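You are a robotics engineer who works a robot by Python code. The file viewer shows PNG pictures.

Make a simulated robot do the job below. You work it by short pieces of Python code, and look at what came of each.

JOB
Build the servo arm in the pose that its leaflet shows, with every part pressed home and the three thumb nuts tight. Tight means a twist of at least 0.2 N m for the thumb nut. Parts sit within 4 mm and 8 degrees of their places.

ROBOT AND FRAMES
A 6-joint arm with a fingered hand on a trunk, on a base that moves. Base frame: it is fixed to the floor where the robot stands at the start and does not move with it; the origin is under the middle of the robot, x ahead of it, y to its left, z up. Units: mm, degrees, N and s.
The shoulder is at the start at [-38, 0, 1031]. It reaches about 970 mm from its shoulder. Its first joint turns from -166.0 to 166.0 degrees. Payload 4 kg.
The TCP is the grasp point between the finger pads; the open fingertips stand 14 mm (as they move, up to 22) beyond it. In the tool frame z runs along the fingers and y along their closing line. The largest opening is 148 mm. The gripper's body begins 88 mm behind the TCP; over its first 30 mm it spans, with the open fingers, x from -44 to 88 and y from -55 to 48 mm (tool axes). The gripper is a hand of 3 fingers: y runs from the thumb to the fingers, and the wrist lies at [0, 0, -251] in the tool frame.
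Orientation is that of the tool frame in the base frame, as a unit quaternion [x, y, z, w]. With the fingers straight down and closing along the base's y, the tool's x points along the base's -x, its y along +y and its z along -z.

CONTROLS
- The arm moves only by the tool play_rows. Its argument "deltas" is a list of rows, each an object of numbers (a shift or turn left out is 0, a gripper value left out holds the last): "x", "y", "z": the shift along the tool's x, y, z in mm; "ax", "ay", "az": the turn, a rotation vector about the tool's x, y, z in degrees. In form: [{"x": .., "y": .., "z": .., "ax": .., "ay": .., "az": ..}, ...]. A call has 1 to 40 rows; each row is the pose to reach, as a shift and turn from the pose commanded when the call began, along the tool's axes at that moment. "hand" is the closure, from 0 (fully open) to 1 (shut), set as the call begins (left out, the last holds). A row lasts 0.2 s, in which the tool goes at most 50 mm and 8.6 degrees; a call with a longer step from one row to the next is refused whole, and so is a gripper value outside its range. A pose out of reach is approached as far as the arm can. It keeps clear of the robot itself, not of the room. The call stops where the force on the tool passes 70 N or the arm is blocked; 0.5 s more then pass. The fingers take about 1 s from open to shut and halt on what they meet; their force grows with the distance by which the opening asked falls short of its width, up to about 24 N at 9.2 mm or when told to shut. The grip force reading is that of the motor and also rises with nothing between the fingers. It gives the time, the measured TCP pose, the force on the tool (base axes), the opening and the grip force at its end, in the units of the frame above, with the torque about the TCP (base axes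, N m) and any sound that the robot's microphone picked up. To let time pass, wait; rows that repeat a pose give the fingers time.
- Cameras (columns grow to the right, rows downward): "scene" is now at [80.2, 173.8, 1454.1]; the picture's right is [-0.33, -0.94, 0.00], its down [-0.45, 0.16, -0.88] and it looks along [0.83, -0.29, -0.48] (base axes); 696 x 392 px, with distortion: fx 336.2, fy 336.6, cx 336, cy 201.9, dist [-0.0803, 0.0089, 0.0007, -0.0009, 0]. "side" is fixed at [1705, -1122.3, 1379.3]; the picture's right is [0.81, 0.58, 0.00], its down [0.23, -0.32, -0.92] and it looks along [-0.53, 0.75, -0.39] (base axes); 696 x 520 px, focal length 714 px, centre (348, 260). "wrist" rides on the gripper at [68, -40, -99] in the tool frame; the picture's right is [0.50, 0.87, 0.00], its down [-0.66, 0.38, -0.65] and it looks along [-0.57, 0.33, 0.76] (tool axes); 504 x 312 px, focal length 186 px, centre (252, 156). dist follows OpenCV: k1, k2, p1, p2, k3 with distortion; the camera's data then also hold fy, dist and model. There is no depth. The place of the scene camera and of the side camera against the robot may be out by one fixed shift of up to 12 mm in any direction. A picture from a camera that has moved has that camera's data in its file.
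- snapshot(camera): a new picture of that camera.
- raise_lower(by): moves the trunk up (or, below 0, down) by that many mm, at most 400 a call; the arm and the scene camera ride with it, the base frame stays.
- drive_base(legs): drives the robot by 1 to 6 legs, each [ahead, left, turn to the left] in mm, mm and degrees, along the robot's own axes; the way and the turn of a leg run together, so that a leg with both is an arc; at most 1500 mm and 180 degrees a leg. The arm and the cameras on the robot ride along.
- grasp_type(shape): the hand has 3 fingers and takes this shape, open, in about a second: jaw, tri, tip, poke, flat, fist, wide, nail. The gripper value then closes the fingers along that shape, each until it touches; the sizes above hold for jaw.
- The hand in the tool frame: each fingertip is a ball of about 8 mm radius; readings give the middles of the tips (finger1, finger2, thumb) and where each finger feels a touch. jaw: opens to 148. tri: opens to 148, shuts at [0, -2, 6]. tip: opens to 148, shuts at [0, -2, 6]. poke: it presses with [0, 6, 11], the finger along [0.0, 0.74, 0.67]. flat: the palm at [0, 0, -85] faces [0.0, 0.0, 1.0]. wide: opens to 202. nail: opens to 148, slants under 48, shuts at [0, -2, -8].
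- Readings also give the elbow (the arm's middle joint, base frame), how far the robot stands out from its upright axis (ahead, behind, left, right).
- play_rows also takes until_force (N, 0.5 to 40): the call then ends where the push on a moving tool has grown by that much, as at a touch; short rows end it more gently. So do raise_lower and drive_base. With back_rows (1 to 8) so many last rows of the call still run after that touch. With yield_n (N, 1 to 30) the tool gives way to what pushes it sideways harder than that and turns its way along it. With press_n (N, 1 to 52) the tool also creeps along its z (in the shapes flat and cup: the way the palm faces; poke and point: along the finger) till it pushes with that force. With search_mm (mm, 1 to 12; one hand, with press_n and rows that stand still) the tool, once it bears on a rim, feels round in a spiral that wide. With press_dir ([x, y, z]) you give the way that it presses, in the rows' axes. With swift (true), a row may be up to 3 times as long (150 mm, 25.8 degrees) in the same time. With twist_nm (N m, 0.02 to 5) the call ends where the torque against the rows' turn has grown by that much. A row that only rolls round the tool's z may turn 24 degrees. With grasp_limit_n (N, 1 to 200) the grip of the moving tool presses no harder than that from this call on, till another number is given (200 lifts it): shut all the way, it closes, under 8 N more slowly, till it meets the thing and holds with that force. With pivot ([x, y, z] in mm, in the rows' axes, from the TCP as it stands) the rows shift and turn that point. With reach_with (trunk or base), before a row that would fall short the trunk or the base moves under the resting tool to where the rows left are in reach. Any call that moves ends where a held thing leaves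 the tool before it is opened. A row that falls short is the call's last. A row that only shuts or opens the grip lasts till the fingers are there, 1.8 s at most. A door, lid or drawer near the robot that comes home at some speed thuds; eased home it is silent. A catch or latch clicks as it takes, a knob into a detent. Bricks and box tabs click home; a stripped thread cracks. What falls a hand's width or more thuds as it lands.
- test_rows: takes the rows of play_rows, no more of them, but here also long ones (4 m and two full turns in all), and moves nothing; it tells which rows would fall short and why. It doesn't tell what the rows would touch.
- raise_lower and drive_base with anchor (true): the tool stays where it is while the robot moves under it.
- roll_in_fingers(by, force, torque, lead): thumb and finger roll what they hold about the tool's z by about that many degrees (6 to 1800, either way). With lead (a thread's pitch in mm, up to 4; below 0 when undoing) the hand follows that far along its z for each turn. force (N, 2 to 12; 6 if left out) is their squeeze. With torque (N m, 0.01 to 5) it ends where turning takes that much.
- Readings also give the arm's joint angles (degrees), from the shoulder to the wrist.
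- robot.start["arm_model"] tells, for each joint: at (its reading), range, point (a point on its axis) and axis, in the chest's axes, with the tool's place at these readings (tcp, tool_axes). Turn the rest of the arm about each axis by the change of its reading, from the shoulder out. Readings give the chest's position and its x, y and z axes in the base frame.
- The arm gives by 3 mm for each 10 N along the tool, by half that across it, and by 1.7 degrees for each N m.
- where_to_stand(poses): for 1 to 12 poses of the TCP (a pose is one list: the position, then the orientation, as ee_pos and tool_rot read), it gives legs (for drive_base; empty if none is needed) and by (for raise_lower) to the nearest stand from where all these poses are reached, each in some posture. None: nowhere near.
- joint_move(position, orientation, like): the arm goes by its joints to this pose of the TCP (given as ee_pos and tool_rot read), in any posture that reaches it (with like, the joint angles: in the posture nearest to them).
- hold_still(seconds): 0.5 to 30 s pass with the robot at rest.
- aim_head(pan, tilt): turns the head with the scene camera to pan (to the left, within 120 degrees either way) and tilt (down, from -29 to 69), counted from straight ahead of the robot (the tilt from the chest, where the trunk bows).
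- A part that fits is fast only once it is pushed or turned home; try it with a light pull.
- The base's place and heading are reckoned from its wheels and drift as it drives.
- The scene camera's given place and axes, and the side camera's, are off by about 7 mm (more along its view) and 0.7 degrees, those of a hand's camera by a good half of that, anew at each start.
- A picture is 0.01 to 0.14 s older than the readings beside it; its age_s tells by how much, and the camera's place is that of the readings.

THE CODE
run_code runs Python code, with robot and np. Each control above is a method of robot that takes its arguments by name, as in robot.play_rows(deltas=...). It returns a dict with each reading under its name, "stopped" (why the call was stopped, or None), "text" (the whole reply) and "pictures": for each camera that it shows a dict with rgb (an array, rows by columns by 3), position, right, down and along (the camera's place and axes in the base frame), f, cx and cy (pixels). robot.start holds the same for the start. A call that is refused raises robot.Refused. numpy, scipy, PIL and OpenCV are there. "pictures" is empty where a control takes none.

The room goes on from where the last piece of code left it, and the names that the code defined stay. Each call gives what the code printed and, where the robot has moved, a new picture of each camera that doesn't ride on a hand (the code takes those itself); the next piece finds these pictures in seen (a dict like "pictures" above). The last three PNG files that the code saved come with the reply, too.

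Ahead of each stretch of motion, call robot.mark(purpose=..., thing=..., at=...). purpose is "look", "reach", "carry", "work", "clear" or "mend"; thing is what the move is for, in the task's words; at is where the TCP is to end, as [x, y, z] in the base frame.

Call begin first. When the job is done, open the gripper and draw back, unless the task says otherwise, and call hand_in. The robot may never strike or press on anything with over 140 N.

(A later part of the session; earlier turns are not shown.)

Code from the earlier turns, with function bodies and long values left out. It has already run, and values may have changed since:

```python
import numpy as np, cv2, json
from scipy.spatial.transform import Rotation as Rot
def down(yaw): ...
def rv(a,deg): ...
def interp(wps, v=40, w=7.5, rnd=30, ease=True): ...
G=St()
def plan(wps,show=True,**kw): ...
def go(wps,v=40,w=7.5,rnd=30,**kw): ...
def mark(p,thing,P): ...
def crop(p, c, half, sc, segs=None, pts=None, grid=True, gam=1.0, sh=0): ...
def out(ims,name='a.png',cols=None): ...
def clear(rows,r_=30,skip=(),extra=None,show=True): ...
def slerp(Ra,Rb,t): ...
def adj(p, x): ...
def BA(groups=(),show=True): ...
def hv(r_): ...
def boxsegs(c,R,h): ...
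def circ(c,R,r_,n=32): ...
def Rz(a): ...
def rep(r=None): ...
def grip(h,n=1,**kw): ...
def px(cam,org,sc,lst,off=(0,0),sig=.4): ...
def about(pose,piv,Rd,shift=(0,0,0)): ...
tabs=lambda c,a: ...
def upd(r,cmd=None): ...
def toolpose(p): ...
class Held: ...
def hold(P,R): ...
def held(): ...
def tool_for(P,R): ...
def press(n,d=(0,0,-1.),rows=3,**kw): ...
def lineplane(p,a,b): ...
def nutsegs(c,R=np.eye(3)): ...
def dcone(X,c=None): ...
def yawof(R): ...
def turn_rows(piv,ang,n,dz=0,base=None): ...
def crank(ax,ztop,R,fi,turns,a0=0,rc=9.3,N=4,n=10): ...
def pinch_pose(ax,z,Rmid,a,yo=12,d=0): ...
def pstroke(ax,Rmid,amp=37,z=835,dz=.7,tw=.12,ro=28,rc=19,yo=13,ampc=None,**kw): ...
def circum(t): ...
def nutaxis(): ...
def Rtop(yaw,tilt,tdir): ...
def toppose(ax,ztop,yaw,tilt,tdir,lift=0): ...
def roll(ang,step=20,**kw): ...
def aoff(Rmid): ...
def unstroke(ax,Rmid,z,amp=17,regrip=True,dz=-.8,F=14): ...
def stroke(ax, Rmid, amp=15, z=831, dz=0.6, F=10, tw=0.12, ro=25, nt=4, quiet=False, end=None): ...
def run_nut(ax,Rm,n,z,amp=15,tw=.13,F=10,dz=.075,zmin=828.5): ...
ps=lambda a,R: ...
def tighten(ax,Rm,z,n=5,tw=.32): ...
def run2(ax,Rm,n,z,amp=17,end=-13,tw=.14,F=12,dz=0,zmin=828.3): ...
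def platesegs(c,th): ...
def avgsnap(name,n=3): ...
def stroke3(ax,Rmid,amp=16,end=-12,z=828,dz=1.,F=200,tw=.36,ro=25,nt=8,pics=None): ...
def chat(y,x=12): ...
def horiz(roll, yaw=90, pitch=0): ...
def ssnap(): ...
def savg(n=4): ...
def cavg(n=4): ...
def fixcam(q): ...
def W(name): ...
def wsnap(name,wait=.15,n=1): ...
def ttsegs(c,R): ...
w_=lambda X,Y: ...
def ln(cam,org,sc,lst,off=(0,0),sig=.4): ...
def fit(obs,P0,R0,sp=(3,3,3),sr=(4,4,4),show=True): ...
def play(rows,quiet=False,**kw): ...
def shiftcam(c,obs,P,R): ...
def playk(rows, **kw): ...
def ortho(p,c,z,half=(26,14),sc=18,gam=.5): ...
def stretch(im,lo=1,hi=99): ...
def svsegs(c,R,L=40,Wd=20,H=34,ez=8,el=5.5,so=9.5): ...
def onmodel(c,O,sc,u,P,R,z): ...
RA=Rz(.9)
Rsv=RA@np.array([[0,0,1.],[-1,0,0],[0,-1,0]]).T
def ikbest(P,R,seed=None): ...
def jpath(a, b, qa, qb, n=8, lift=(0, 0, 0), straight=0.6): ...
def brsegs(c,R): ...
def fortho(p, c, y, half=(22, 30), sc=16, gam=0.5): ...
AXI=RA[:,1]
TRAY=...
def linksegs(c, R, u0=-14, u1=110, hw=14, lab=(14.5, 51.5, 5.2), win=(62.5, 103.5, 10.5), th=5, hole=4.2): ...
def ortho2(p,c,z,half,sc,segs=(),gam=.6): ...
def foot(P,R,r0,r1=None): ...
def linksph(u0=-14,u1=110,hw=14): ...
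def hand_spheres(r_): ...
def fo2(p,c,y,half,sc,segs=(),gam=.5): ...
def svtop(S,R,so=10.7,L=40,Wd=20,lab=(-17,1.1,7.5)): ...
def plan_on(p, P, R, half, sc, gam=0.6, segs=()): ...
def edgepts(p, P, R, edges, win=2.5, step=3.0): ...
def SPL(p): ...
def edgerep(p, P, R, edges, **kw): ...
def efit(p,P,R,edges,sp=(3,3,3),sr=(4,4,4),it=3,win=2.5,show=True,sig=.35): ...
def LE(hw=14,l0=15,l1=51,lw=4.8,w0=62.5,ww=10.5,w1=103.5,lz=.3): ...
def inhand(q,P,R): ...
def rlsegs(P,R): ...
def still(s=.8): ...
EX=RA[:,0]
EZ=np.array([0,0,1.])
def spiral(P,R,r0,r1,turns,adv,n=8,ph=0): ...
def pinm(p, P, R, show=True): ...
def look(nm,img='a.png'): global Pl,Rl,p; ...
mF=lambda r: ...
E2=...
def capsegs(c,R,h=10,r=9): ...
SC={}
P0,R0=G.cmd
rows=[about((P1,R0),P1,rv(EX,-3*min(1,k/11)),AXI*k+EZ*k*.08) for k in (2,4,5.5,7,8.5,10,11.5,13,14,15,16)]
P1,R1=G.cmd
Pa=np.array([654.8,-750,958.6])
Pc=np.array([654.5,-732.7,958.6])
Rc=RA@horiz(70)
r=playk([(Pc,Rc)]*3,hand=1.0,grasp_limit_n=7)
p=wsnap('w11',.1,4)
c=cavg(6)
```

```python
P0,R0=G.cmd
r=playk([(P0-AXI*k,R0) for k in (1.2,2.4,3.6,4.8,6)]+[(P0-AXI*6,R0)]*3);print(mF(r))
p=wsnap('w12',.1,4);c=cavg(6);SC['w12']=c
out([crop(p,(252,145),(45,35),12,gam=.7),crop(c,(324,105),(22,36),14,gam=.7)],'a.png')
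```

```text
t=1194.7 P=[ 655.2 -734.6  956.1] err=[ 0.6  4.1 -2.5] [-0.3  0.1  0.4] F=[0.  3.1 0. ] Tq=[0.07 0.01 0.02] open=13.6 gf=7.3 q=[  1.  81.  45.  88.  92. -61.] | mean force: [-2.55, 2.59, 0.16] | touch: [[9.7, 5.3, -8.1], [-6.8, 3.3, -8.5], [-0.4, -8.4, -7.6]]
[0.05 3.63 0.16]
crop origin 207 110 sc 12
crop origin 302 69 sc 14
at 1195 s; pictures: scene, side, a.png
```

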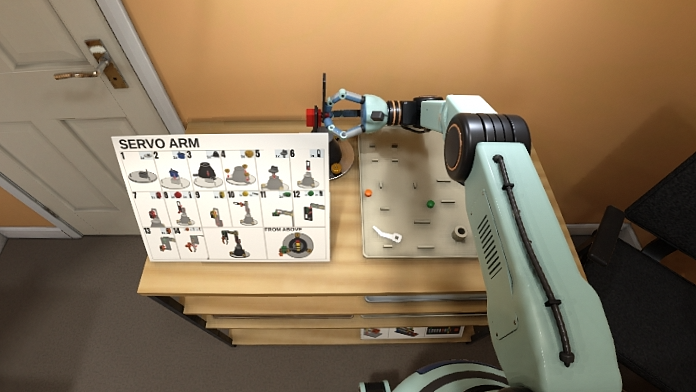

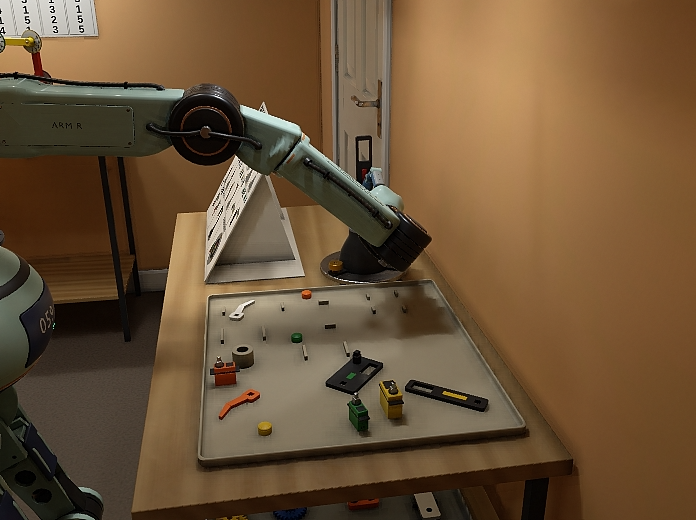

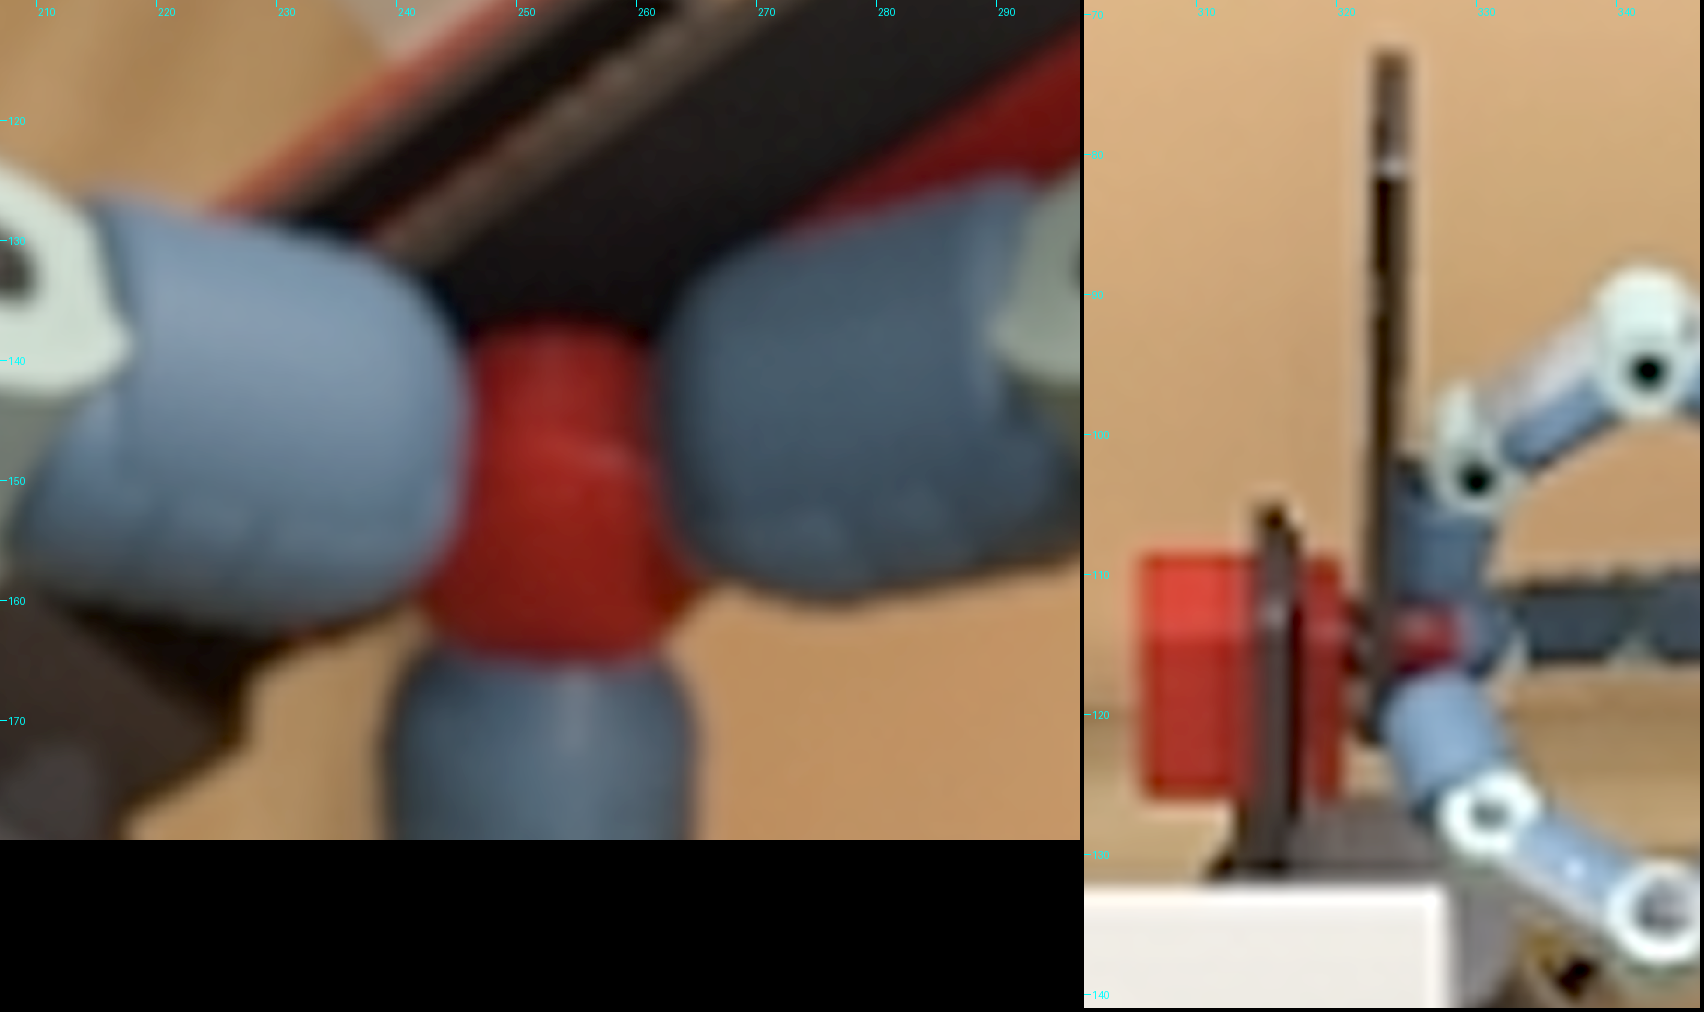

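```python
mark('work','bracket',P0)
r=playk([(P0-AXI*k,R0) for k in (4,2.5,1.5)],hand=1.0,grasp_limit_n=14)
ys=[-1.5,-1.5,-1.5,-1.5,-1.2,-.9,-.6,-.3,0,.3,.6,.9,1.2,1.5,1.8,2.1,2.4,2.7,3,3.3,3.6,3.9,4.2,4.5,4.5,4.5]
r=play([(P0+AXI*k,R0) for k in ys],press_n=6,press_dir=[float(x) for x in R0.T@np.array([0,0,-1.])]);print(mF(r),r['fingertips'])
c=cavg(6);SC['w13']=c
out([crop(SC['w12'],(324,105),(22,36),14,gam=.7),crop(c,(324,105),(22,36),14,gam=.7)],'a.png')
```

```text
t=1195.8 P=[ 654.2 -732.5  956.9] err=[-0.3  1.7 -1.7] [-0.3 -0.   0.2] F=[-0.8  0.1  0.2] Tq=[-0.01 -0.01  0.01] open=13.5 gf=10.7 q=[  1.  81.  46.  88.  92. -61.] | touch: [[8.9, 4.2, -8.5], [-6.2, 4.1, -8.7], [0.1, -8.8, -7.9]]
t=1201.2 P=[ 654.2 -730.2  955.5] err=[0. 0. 0.] [0. 0. 0.] F=[ 0.9 -5.2  7.5] Tq=[-0.02  0.02  0.02] open=12.8 gf=14.0 q=[  1.  81.  45.  88.  92. -61.] | mean force: [3.36, -2.79, 5.96] | touch: [[11.5, 6.3, -7.6], [-5.2, 4.8, -6.4], [2.2, -8.1, -8.9]]
[ 0.38 -4.35  5.96] [[14.6, 8.4, -8.4], [-10.6, 7.6, -10.0], [0.1, -13.3, -8.5]]
crop origin 302 69 sc 14
crop origin 302 69 sc 14
at 1201 s; pictures: scene, side, a.png
```

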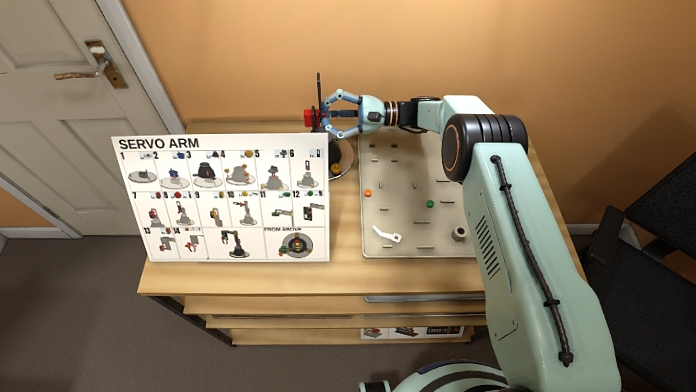

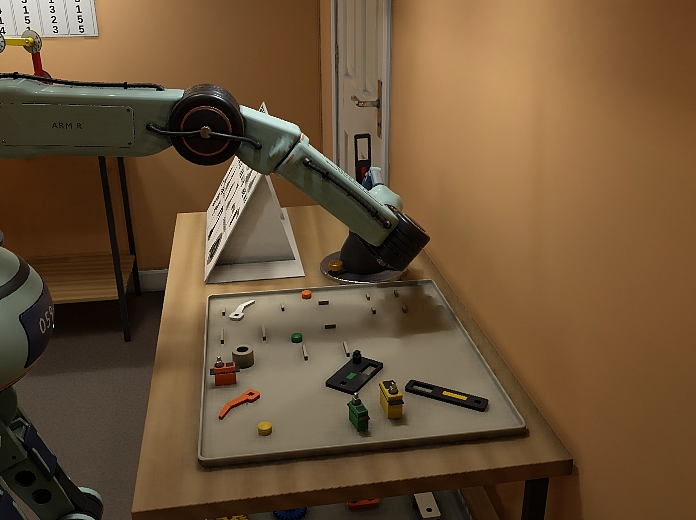

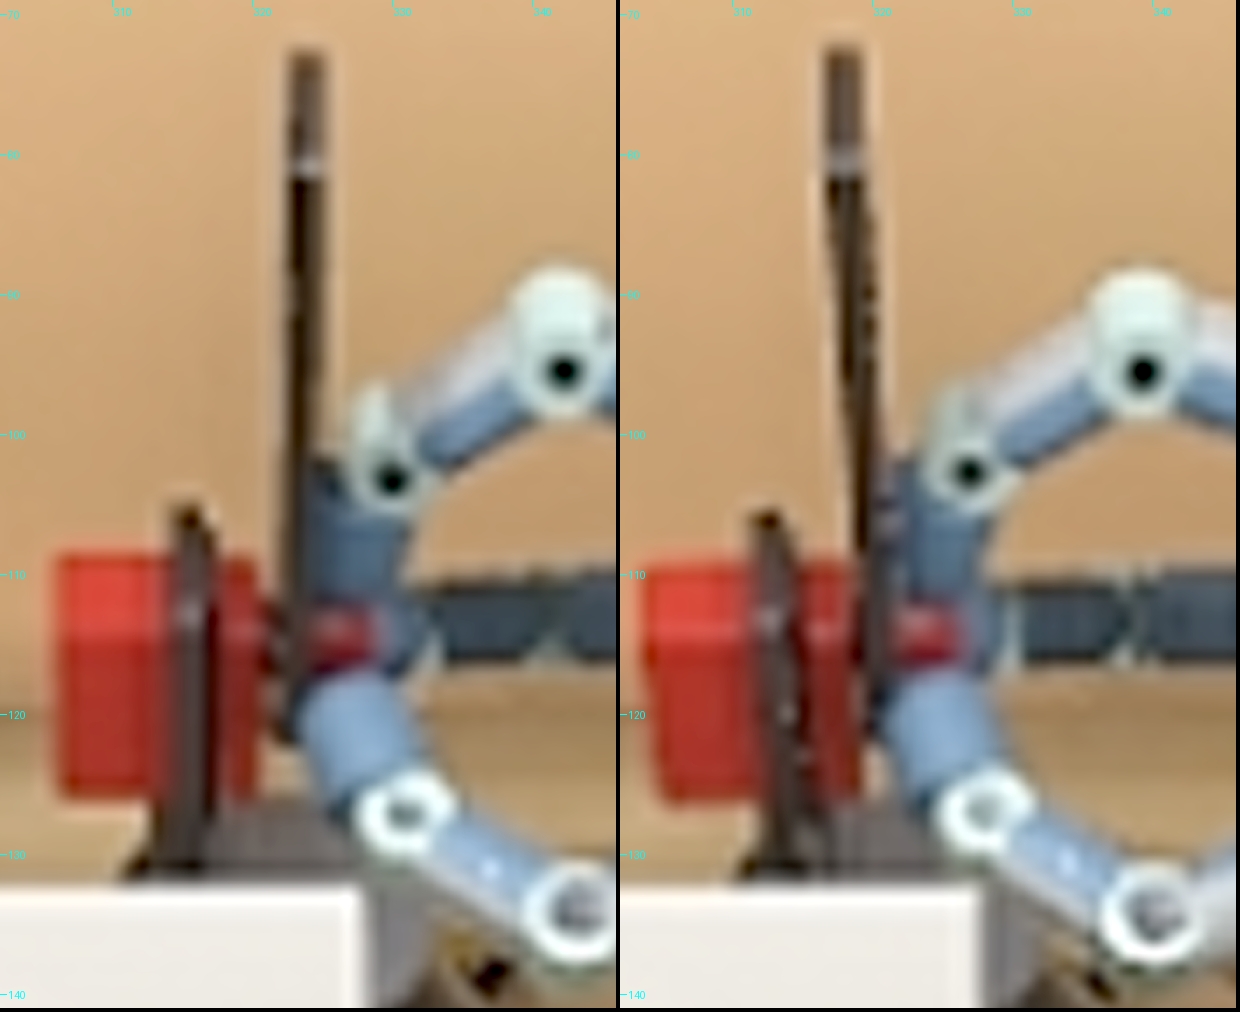

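```python
import inspect
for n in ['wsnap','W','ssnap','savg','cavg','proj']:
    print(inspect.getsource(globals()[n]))
print(TRAY)
s=savg(4); c=cavg(4)
out([s['rgb'],c['rgb']],'a.png')
import glob,os
print(sorted(glob.glob('*.png'))[:80]); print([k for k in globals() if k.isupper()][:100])
```

```text
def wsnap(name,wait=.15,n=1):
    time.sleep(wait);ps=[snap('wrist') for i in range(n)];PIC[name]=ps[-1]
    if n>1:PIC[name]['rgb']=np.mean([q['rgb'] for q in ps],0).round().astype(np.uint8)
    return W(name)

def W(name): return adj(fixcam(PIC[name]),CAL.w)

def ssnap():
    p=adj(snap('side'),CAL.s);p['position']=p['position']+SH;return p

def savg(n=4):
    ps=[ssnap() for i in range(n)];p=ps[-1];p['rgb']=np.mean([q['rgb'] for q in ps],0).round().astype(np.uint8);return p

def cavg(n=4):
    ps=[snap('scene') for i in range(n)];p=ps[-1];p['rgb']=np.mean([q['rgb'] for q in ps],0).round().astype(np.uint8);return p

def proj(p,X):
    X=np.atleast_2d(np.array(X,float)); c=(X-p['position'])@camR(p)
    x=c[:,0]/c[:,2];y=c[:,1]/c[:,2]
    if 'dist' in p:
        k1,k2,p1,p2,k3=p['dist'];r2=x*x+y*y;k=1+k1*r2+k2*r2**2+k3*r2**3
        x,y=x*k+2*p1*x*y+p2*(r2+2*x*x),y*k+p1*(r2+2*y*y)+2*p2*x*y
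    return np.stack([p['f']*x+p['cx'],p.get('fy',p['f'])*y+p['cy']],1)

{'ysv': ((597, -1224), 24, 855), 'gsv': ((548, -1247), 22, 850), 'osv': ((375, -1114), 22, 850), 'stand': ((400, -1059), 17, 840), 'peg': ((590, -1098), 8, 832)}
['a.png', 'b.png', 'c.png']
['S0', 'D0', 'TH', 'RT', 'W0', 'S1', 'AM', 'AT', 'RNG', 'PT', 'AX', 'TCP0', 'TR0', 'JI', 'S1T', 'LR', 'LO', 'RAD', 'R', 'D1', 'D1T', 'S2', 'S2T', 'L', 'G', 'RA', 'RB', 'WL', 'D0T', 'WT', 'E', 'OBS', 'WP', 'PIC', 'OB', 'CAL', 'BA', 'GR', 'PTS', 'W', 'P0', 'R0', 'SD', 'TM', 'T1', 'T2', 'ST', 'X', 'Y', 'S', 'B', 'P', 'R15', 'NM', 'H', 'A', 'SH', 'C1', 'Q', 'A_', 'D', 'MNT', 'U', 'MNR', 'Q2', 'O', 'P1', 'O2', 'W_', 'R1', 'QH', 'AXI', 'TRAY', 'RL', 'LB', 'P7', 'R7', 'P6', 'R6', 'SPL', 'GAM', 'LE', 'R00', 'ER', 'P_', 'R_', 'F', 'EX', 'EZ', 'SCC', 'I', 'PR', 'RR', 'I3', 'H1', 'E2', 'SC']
at 1201 s; pictures: a.png
```

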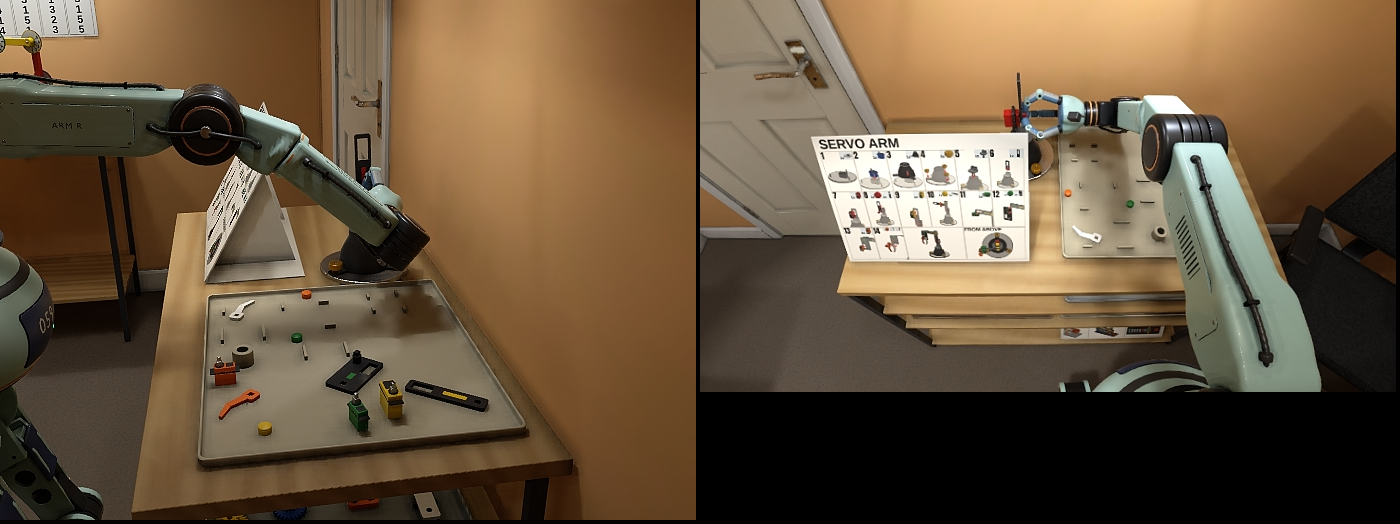

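```python
P,R=G.cmd;print(P,G.P,G.F)
Pn=G.P+np.array([0,-3.0,2.4]);
mark('clear','red cap',Pn-AXI*25)
r=playk([((P+Pn)/2,R),(Pn,R),(Pn,R)])
r=playk([(Pn,R)]*2+[(Pn-AXI*6,R),(Pn-AXI*16,R),(Pn-AXI*25,R)],hand=1-27/148,grasp_limit_n=200)
p=wsnap('rc_done',.1,6);s=savg(4);c=cavg(4)
out([crop(p,(252,156),(250,155),2,gam=.7),crop(c,(322,110),(40,50),6,gam=.7)],'a.png')
out([crop(s,(590,-1218,820),(90,60),6,gam=.7)],'b.png')
```

```text
[ 654.23 -730.22  951.99] [ 654.22 -730.2   955.5 ] [ 0.89 -5.17  7.5 ]
t=1201.8 P=[ 654.4 -729.4  958.2] err=[0.1 3.8 0.3] [-0.1  0.1 -0. ] F=[-0.8 -0.9 -3. ] Tq=[-0.05 -0.01 -0.01] open=12.7 gf=13.8 q=[  1.  80.  46.  88.  92. -61.] | touch: [[8.7, 5.2, -7.6], [-6.4, 4.8, -5.6], [1.6, -8.9, -7.5]]
t=1203.8 P=[ 653.8 -755.1  959.6] err=[-0.8  3.1  1.7] [0.  0.1 0.1] F=[-0.2  0.8 -0.5] Tq=[ 0.03 -0.01 -0.01] open=27.6 gf=0.0 q=[  3.  81.  45.  87.  94. -61.]
crop origin 2 1 sc 2
crop origin 282 60 sc 6
crop origin 300 341 sc 6
at 1204 s; pictures: scene, side, a.png, b.png
```

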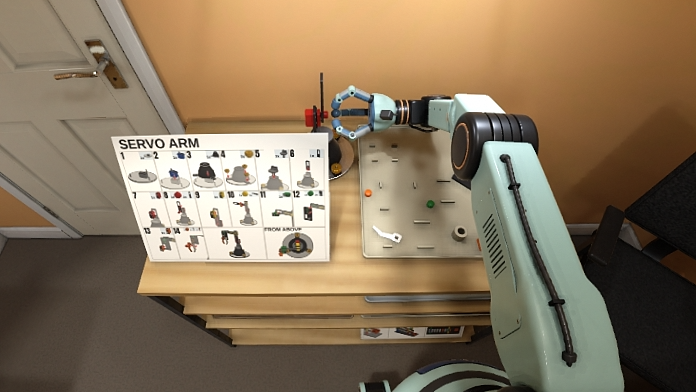

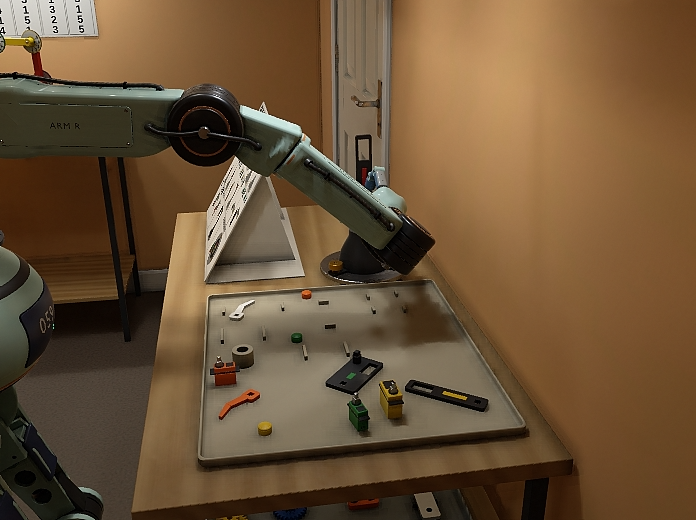

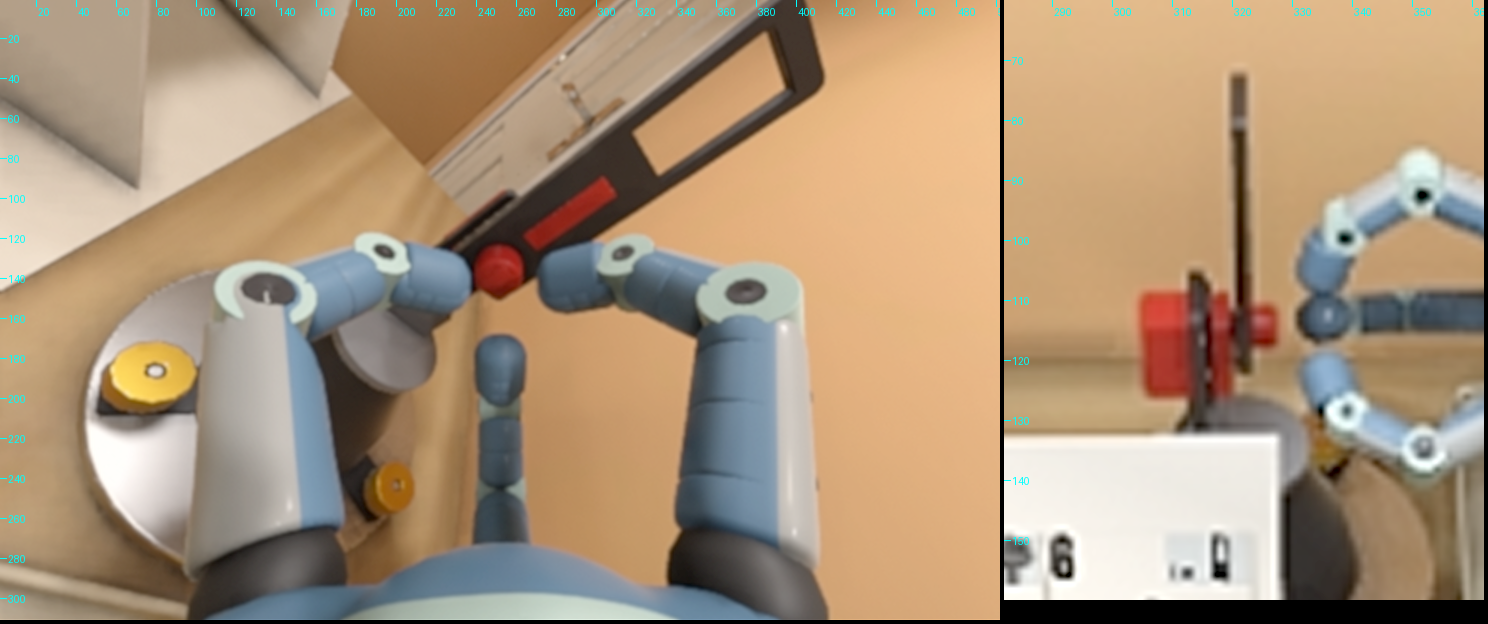

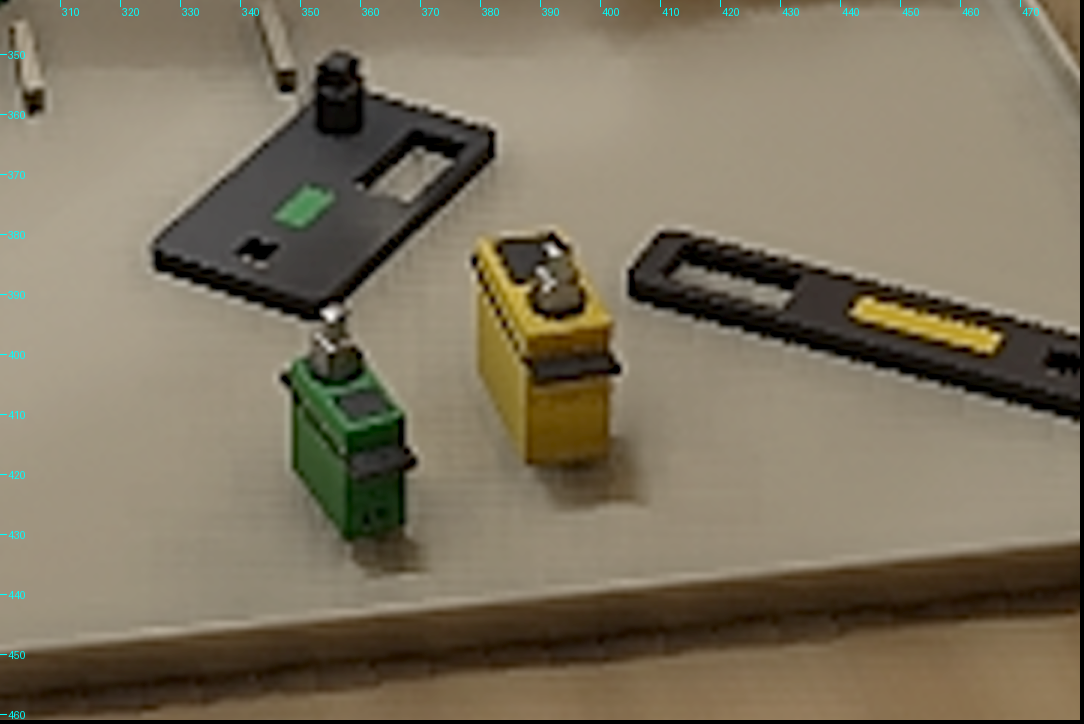

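```python
print(E2)
p=W('rc_done')
Pl,Rl=efit(p,np.array([654.5,-731,958.6]),Rsv,E2,sp=(3,1.5,3),sr=(2,3,2));edgerep(p,Pl,Rl,E2)
print(np.degrees(Rot.from_matrix(Rl@Rsv.T).as_rotvec()).round(2),'window',(Pl+Rl[:,0]*83).round(1))
RLP,RLR=Pl,Rl
out([crop(p,Pl+Rl[:,0]*55,(100,80),5,segs=rlsegs(Pl,Rl),gam=.6)],'a.png')
for yaw in (0,180):
    Pp=np.array([590,-1218,839.])+down(yaw)[:,1]*6.5
    try: print(yaw,ikbest(Pp+[0,0,40],down(yaw)).round(),ikbest(Pp,down(yaw)).round())
    except AssertionError as e: print(yaw,e)
for roll in (90,-90): print(roll,ikbest(np.array([654,-760,1041.]),RA@horiz(roll)).round())
# servo in the side picture
s=savg(6)
Rys=Rz(-90)
out([crop(s,(590,-1218,825),(30,30),14,segs=svsegs(np.array([590,-1218,838.8]),Rys,so=10.7),gam=.7)],'b.png')
```

```text
[((17, 4.12, 0.65), (48, 4.12, 0.65), 'lab+'), ((17, -4.12, 0.65), (48, -4.12, 0.65), 'lab-'), ((15.6, -3, 0.65), (15.6, 3, 0.65), 'lab0'), ((49.8, -3, 0.65), (49.8, 3, 0.65), 'lab1'), ((24, -15, 0), (90, -15, 0), 'far'), ((20, 15, -5), (55, 15, -5), 'nearb'), ((63, -8, -5), (63, 4, -5), 'w0b'), ((66, 10.5, 0), (75, 10.5, 0), 'w+')]
efit P [ 653.23 -731.6   958.41] d [-1.27 -0.6  -0.19  2.46 -1.99  2.82] +- [0.39 0.8  0.15 1.01 0.54 0.67] rms 0.31 102
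lab+ 4.20(0.08,16) | lab- -3.95(0.11,15) | lab0 15.29(0.04,3) | lab1 49.05(0.03,3) | far -15.00(0.47,35) | nearb 14.86(0.12,18) | w0b 63.20(0.04,6) | w+ 10.44(0.03,7)
[ 2.46 -1.99  2.82] window [ 650.4 -735.2 1041.3]
crop origin 215 8 sc 5
0 [ 22.  58.   0.  64.   2.  54. -24.] [ 22.  62.   0.  63.   2.  51. -24.]
180 [ 23.  56.   0.  68.   2.  51. 155.] [ 23.  60.   0.  67.   2.  48. 155.]
90 [  3.  69.   0.  56.  87.  94. -40.]
-90 [  3.  69.   0.  56.  87.  94. 140.]
crop origin 360 368 sc 14
at 1204 s; pictures: a.png, b.png
```

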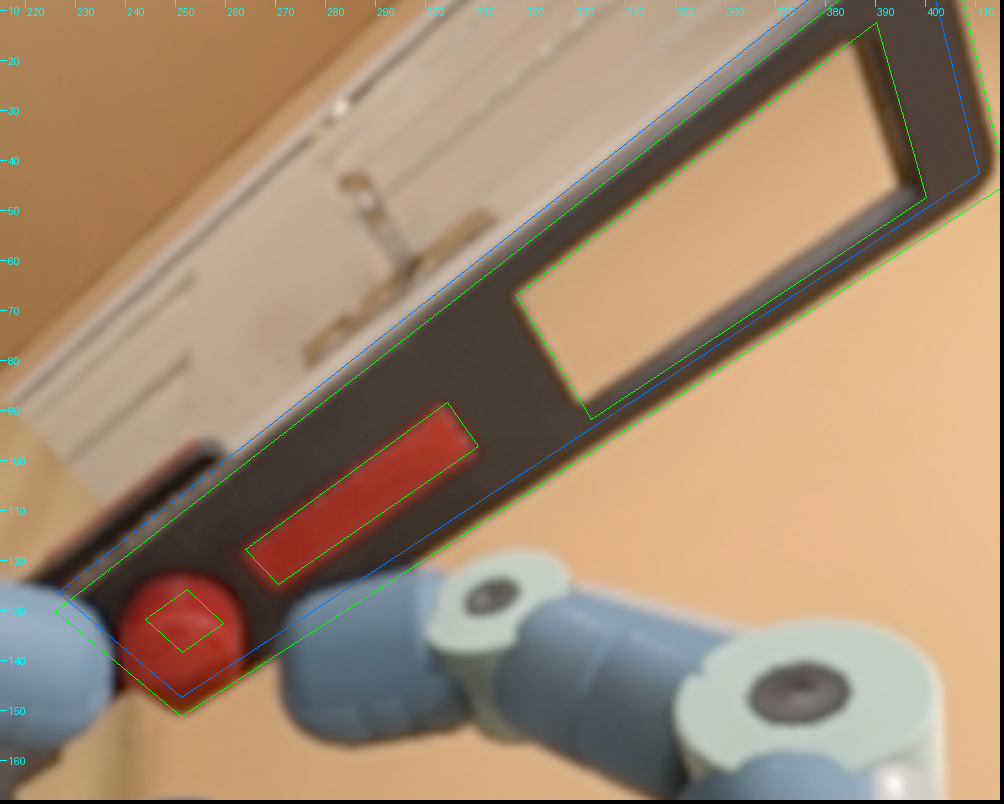

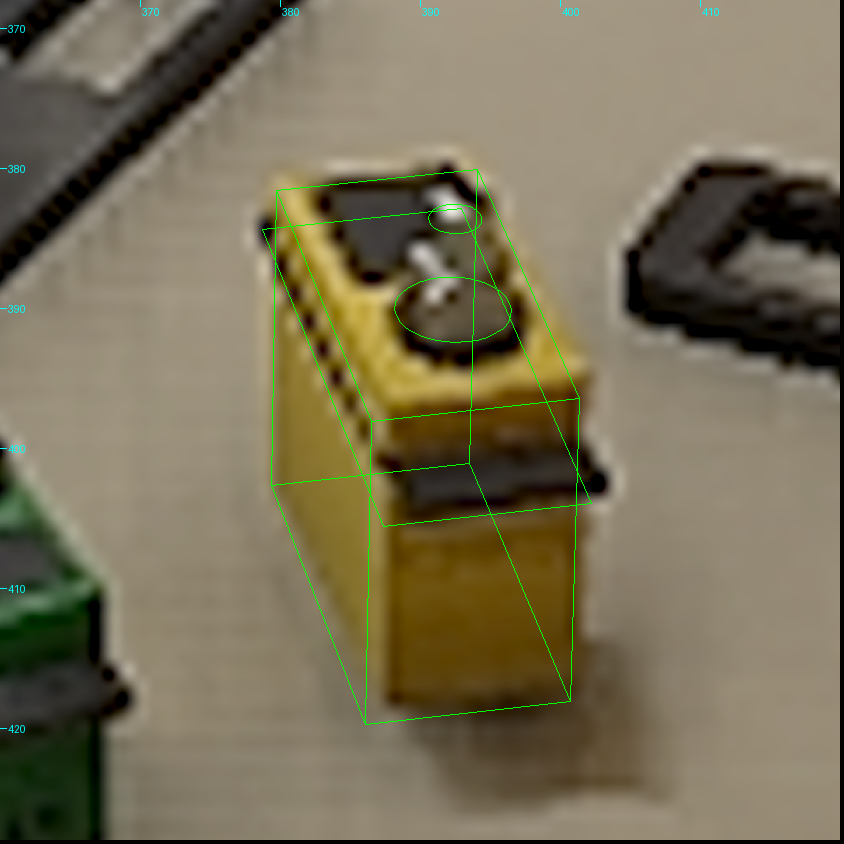

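```python
a=(G.cmd[0]-AXI*25,G.cmd[1]);b=(np.array([597.5,-1212,895.]),down(0))
qa=ikbest(*a);qb=ikbest(*b)
wps=[a]+jpath(a,b,qa,qb,8,lift=(0,0,30))
rows,e=plan(wps,v=45,w=8);clear(rows,22);print(len(rows),e)
```

```text
n 14 maxerr 0.03 qmin [  5.  56.  45.   2.  55. -61.] qmax [ 22.  81.  65.  86.  95. -24.] end [ 22.  56.  65.   2.  55. -24.] maxstep [2. 4. 3. 7. 6. 3.]
n 14 maxerr 0.03 qmin [  5.  56.  45.   2.  55. -61.] qmax [ 22.  81.  65.  86.  95. -24.] end [ 22.  56.  65.   2.  55. -24.] maxstep [2. 4. 3. 7. 6. 3.]
{'cone': (55.7, 0, 17), 'tt': (50.1, 0, 17), 'br': (41.7, 0, 9), 'ysv': (40.3, 13, 20), 'gsv': (49.9, 13, 31), 'rl': (47.5, 0, 9)}
14 0.03164878532411113
at 1204 s; pictures: none, as the robot has not moved
```

```python
mark('reach','yellow servo',(597.5,-1215,840))
r=go(wps,v=45,w=8)
cmd=G.cmd;r=robot.grasp_type(shape='tip');G.shape='tip';upd(r);G.cmd=cmd;rep()
p=wsnap('ys0',.1,8)
out([crop(p,(252,156),(250,155),2,gam=.7)],'a.png')
S=np.array([590.5,-1226,838.8])
out([ortho2(p,(591,-1215),838.8,(25,35),12,svtop(S,Rz(-90)),gam=.6)],'b.png')
```

```text
t=1207.0 P=[  597.8 -1209.3   895.3] err=[0.3 2.7 0.3] [ 0.5 -0.   0.1] F=[-0.9 -0.3  0.2] Tq=[ 0.01 -0.03 -0.02] open=27.5 gf=0.1 q=[ 22.  56.  65.   3.  55. -24.]
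t=1207.9 P=[  596.5 -1208.1   895.4] err=[0. 0. 0.] [0. 0. 0.] F=[-0.1 -0.1 -0.3] Tq=[ 0.03 -0.01  0.02] open=142.6 gf=0.1 q=[ 22.  56.  65.   2.  55. -24.]
crop origin 2 1 sc 2
at 1208 s; pictures: scene, side, a.png, b.png
```

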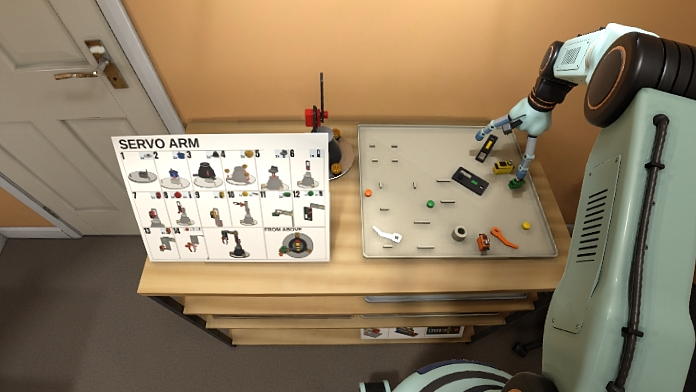

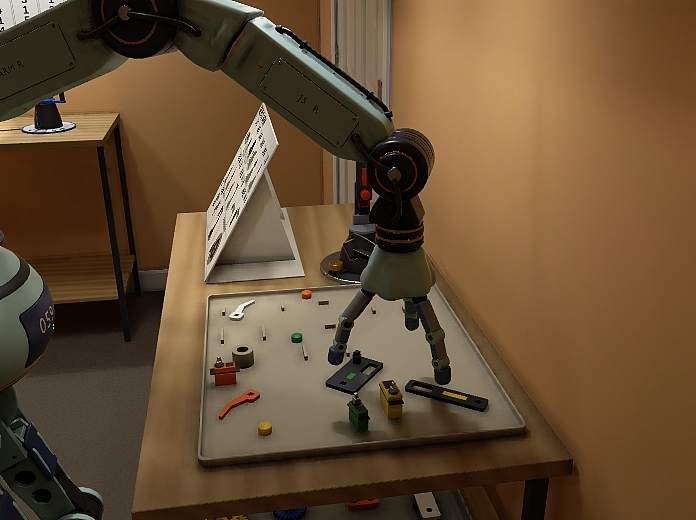

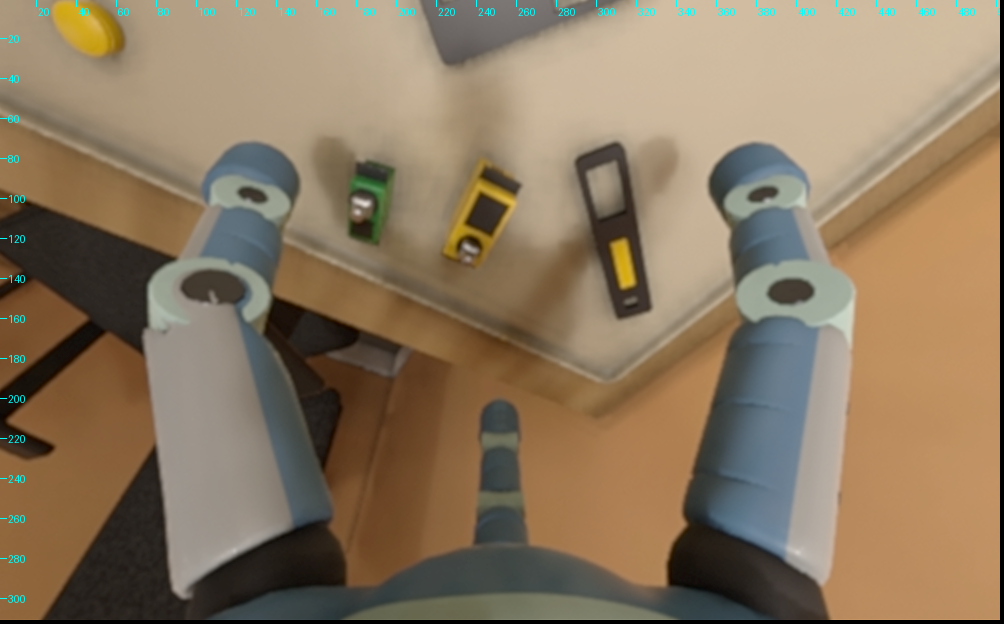

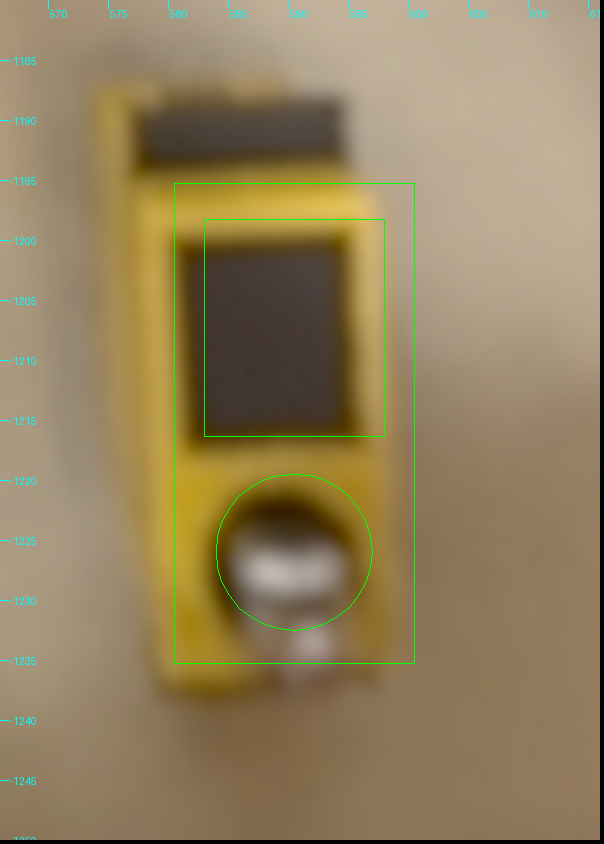

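```python
Rys=Rz(-87.5);cy=np.array([588.5,-1216.7,838.8]);S=cy+Rys[:,0]*10.7
Rg=down(2.5);Pg=cy+Rg[:,1]*6.5+[0,0,1.0]
out([ortho2(p,(575,-1222),835,(55,45),8,svtop(S,Rys)+foot(Pg,Rg,31,41),gam=.6),ortho2(p,(668,-1196),809.8,(70,55),6,gam=.6)],'a.png')
s=savg(6)
out([crop(s,(565,-1230,825),(40,30),12,segs=svsegs(cy,Rys,so=10.7),gam=.7)],'b.png')
```

```text
crop origin 334 375 sc 12
at 1208 s; pictures: a.png, b.png
```

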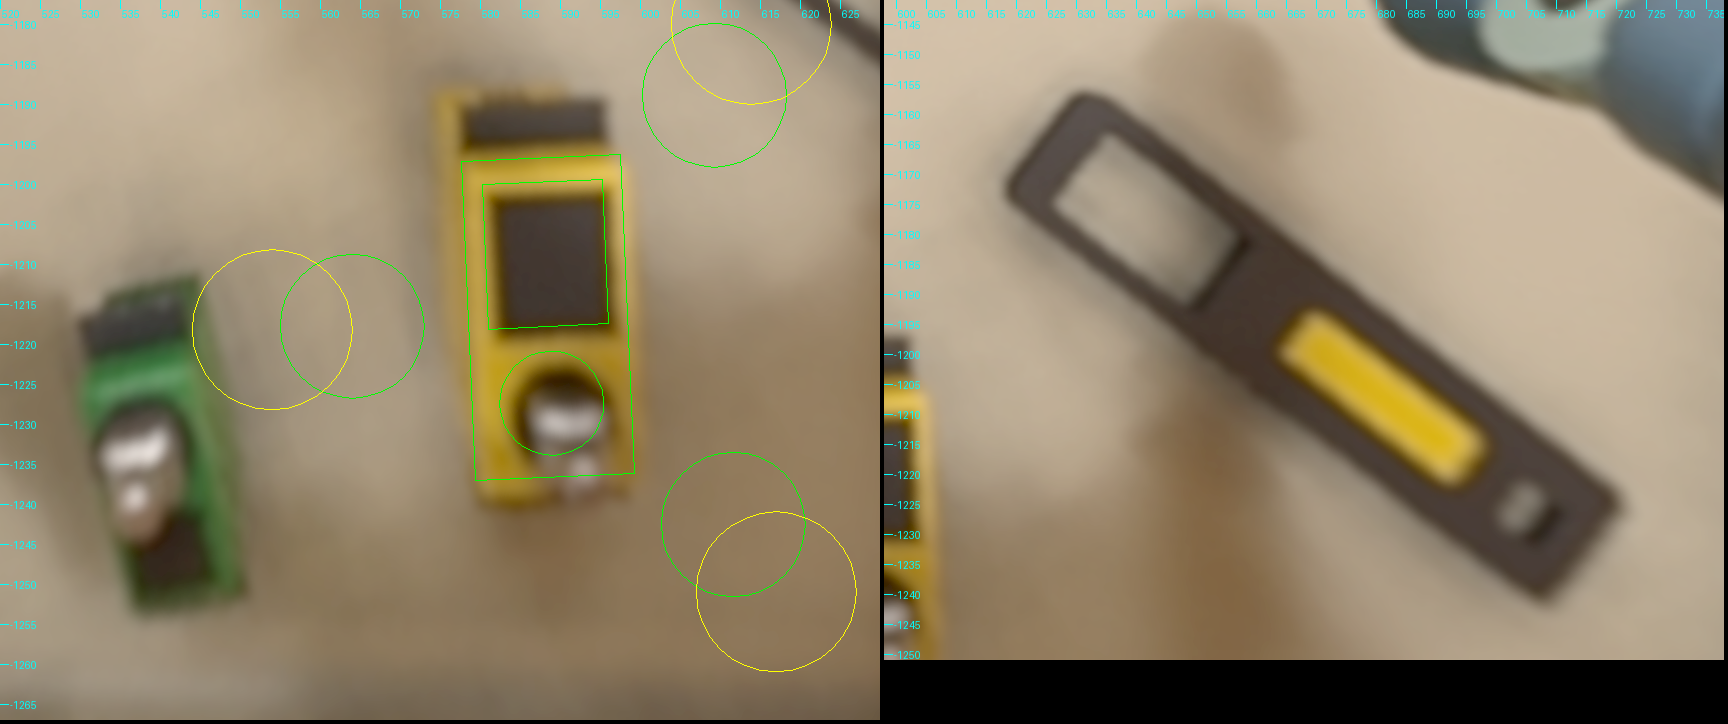

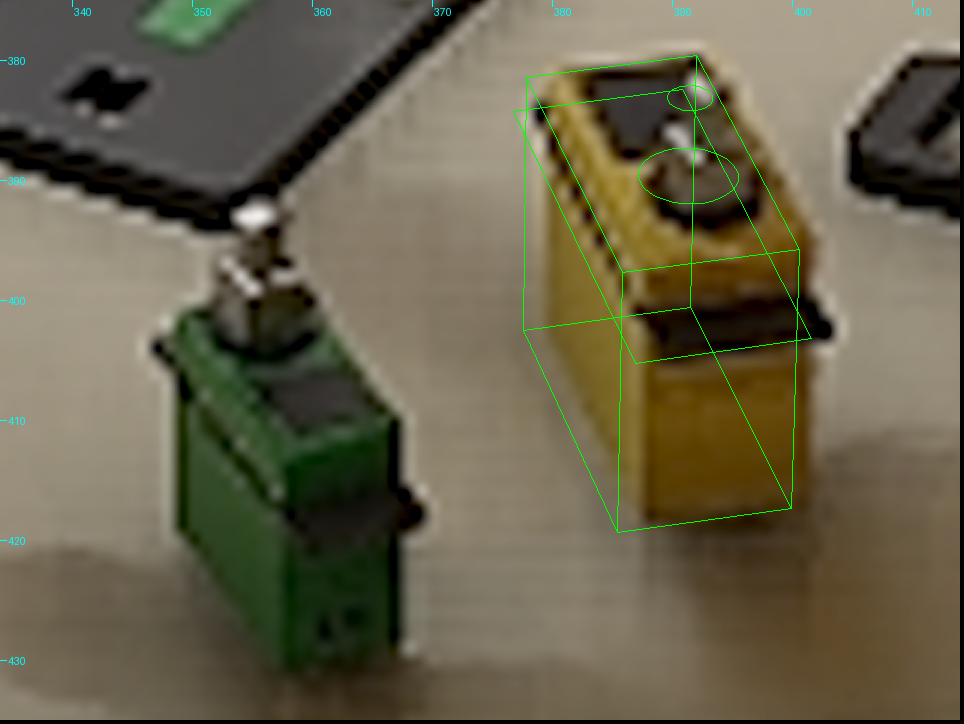

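```python
mark('reach','yellow servo',Pg)
r=go([(Pg+[0,0,42],Rg),(Pg+[0,0,25],Rg),(Pg,Rg)],v=9,rnd=6,hand=hv(31))
p=wsnap('ys1',.1,6)
out([crop(p,(252,156),(120,90),4,segs=svsegs(cy,Rys,so=10.7),gam=.7),ortho2(p,(589,-1217),838.8,(25,35),10,svtop(S,Rys),gam=.6)],'a.png');print(r['fingertips'])
```

```text
t=1210.0 P=[  593.5 -1217.1   839.8] err=[-1.4 -0.7 -0. ] [ 0.   0.  -0.5] F=[ 0.6 -0.4 -0.4] Tq=[-0.01 -0.01  0.03] open=47.5 gf=0.2 q=[ 22.  62.  64.   2.  50. -26.]
crop origin 132 66 sc 4
[[19.7, 11.8, 3.6], [-19.7, 10.2, 3.7], [0.2, -31.7, 5.0]]
at 1210 s; pictures: scene, side, a.png
```

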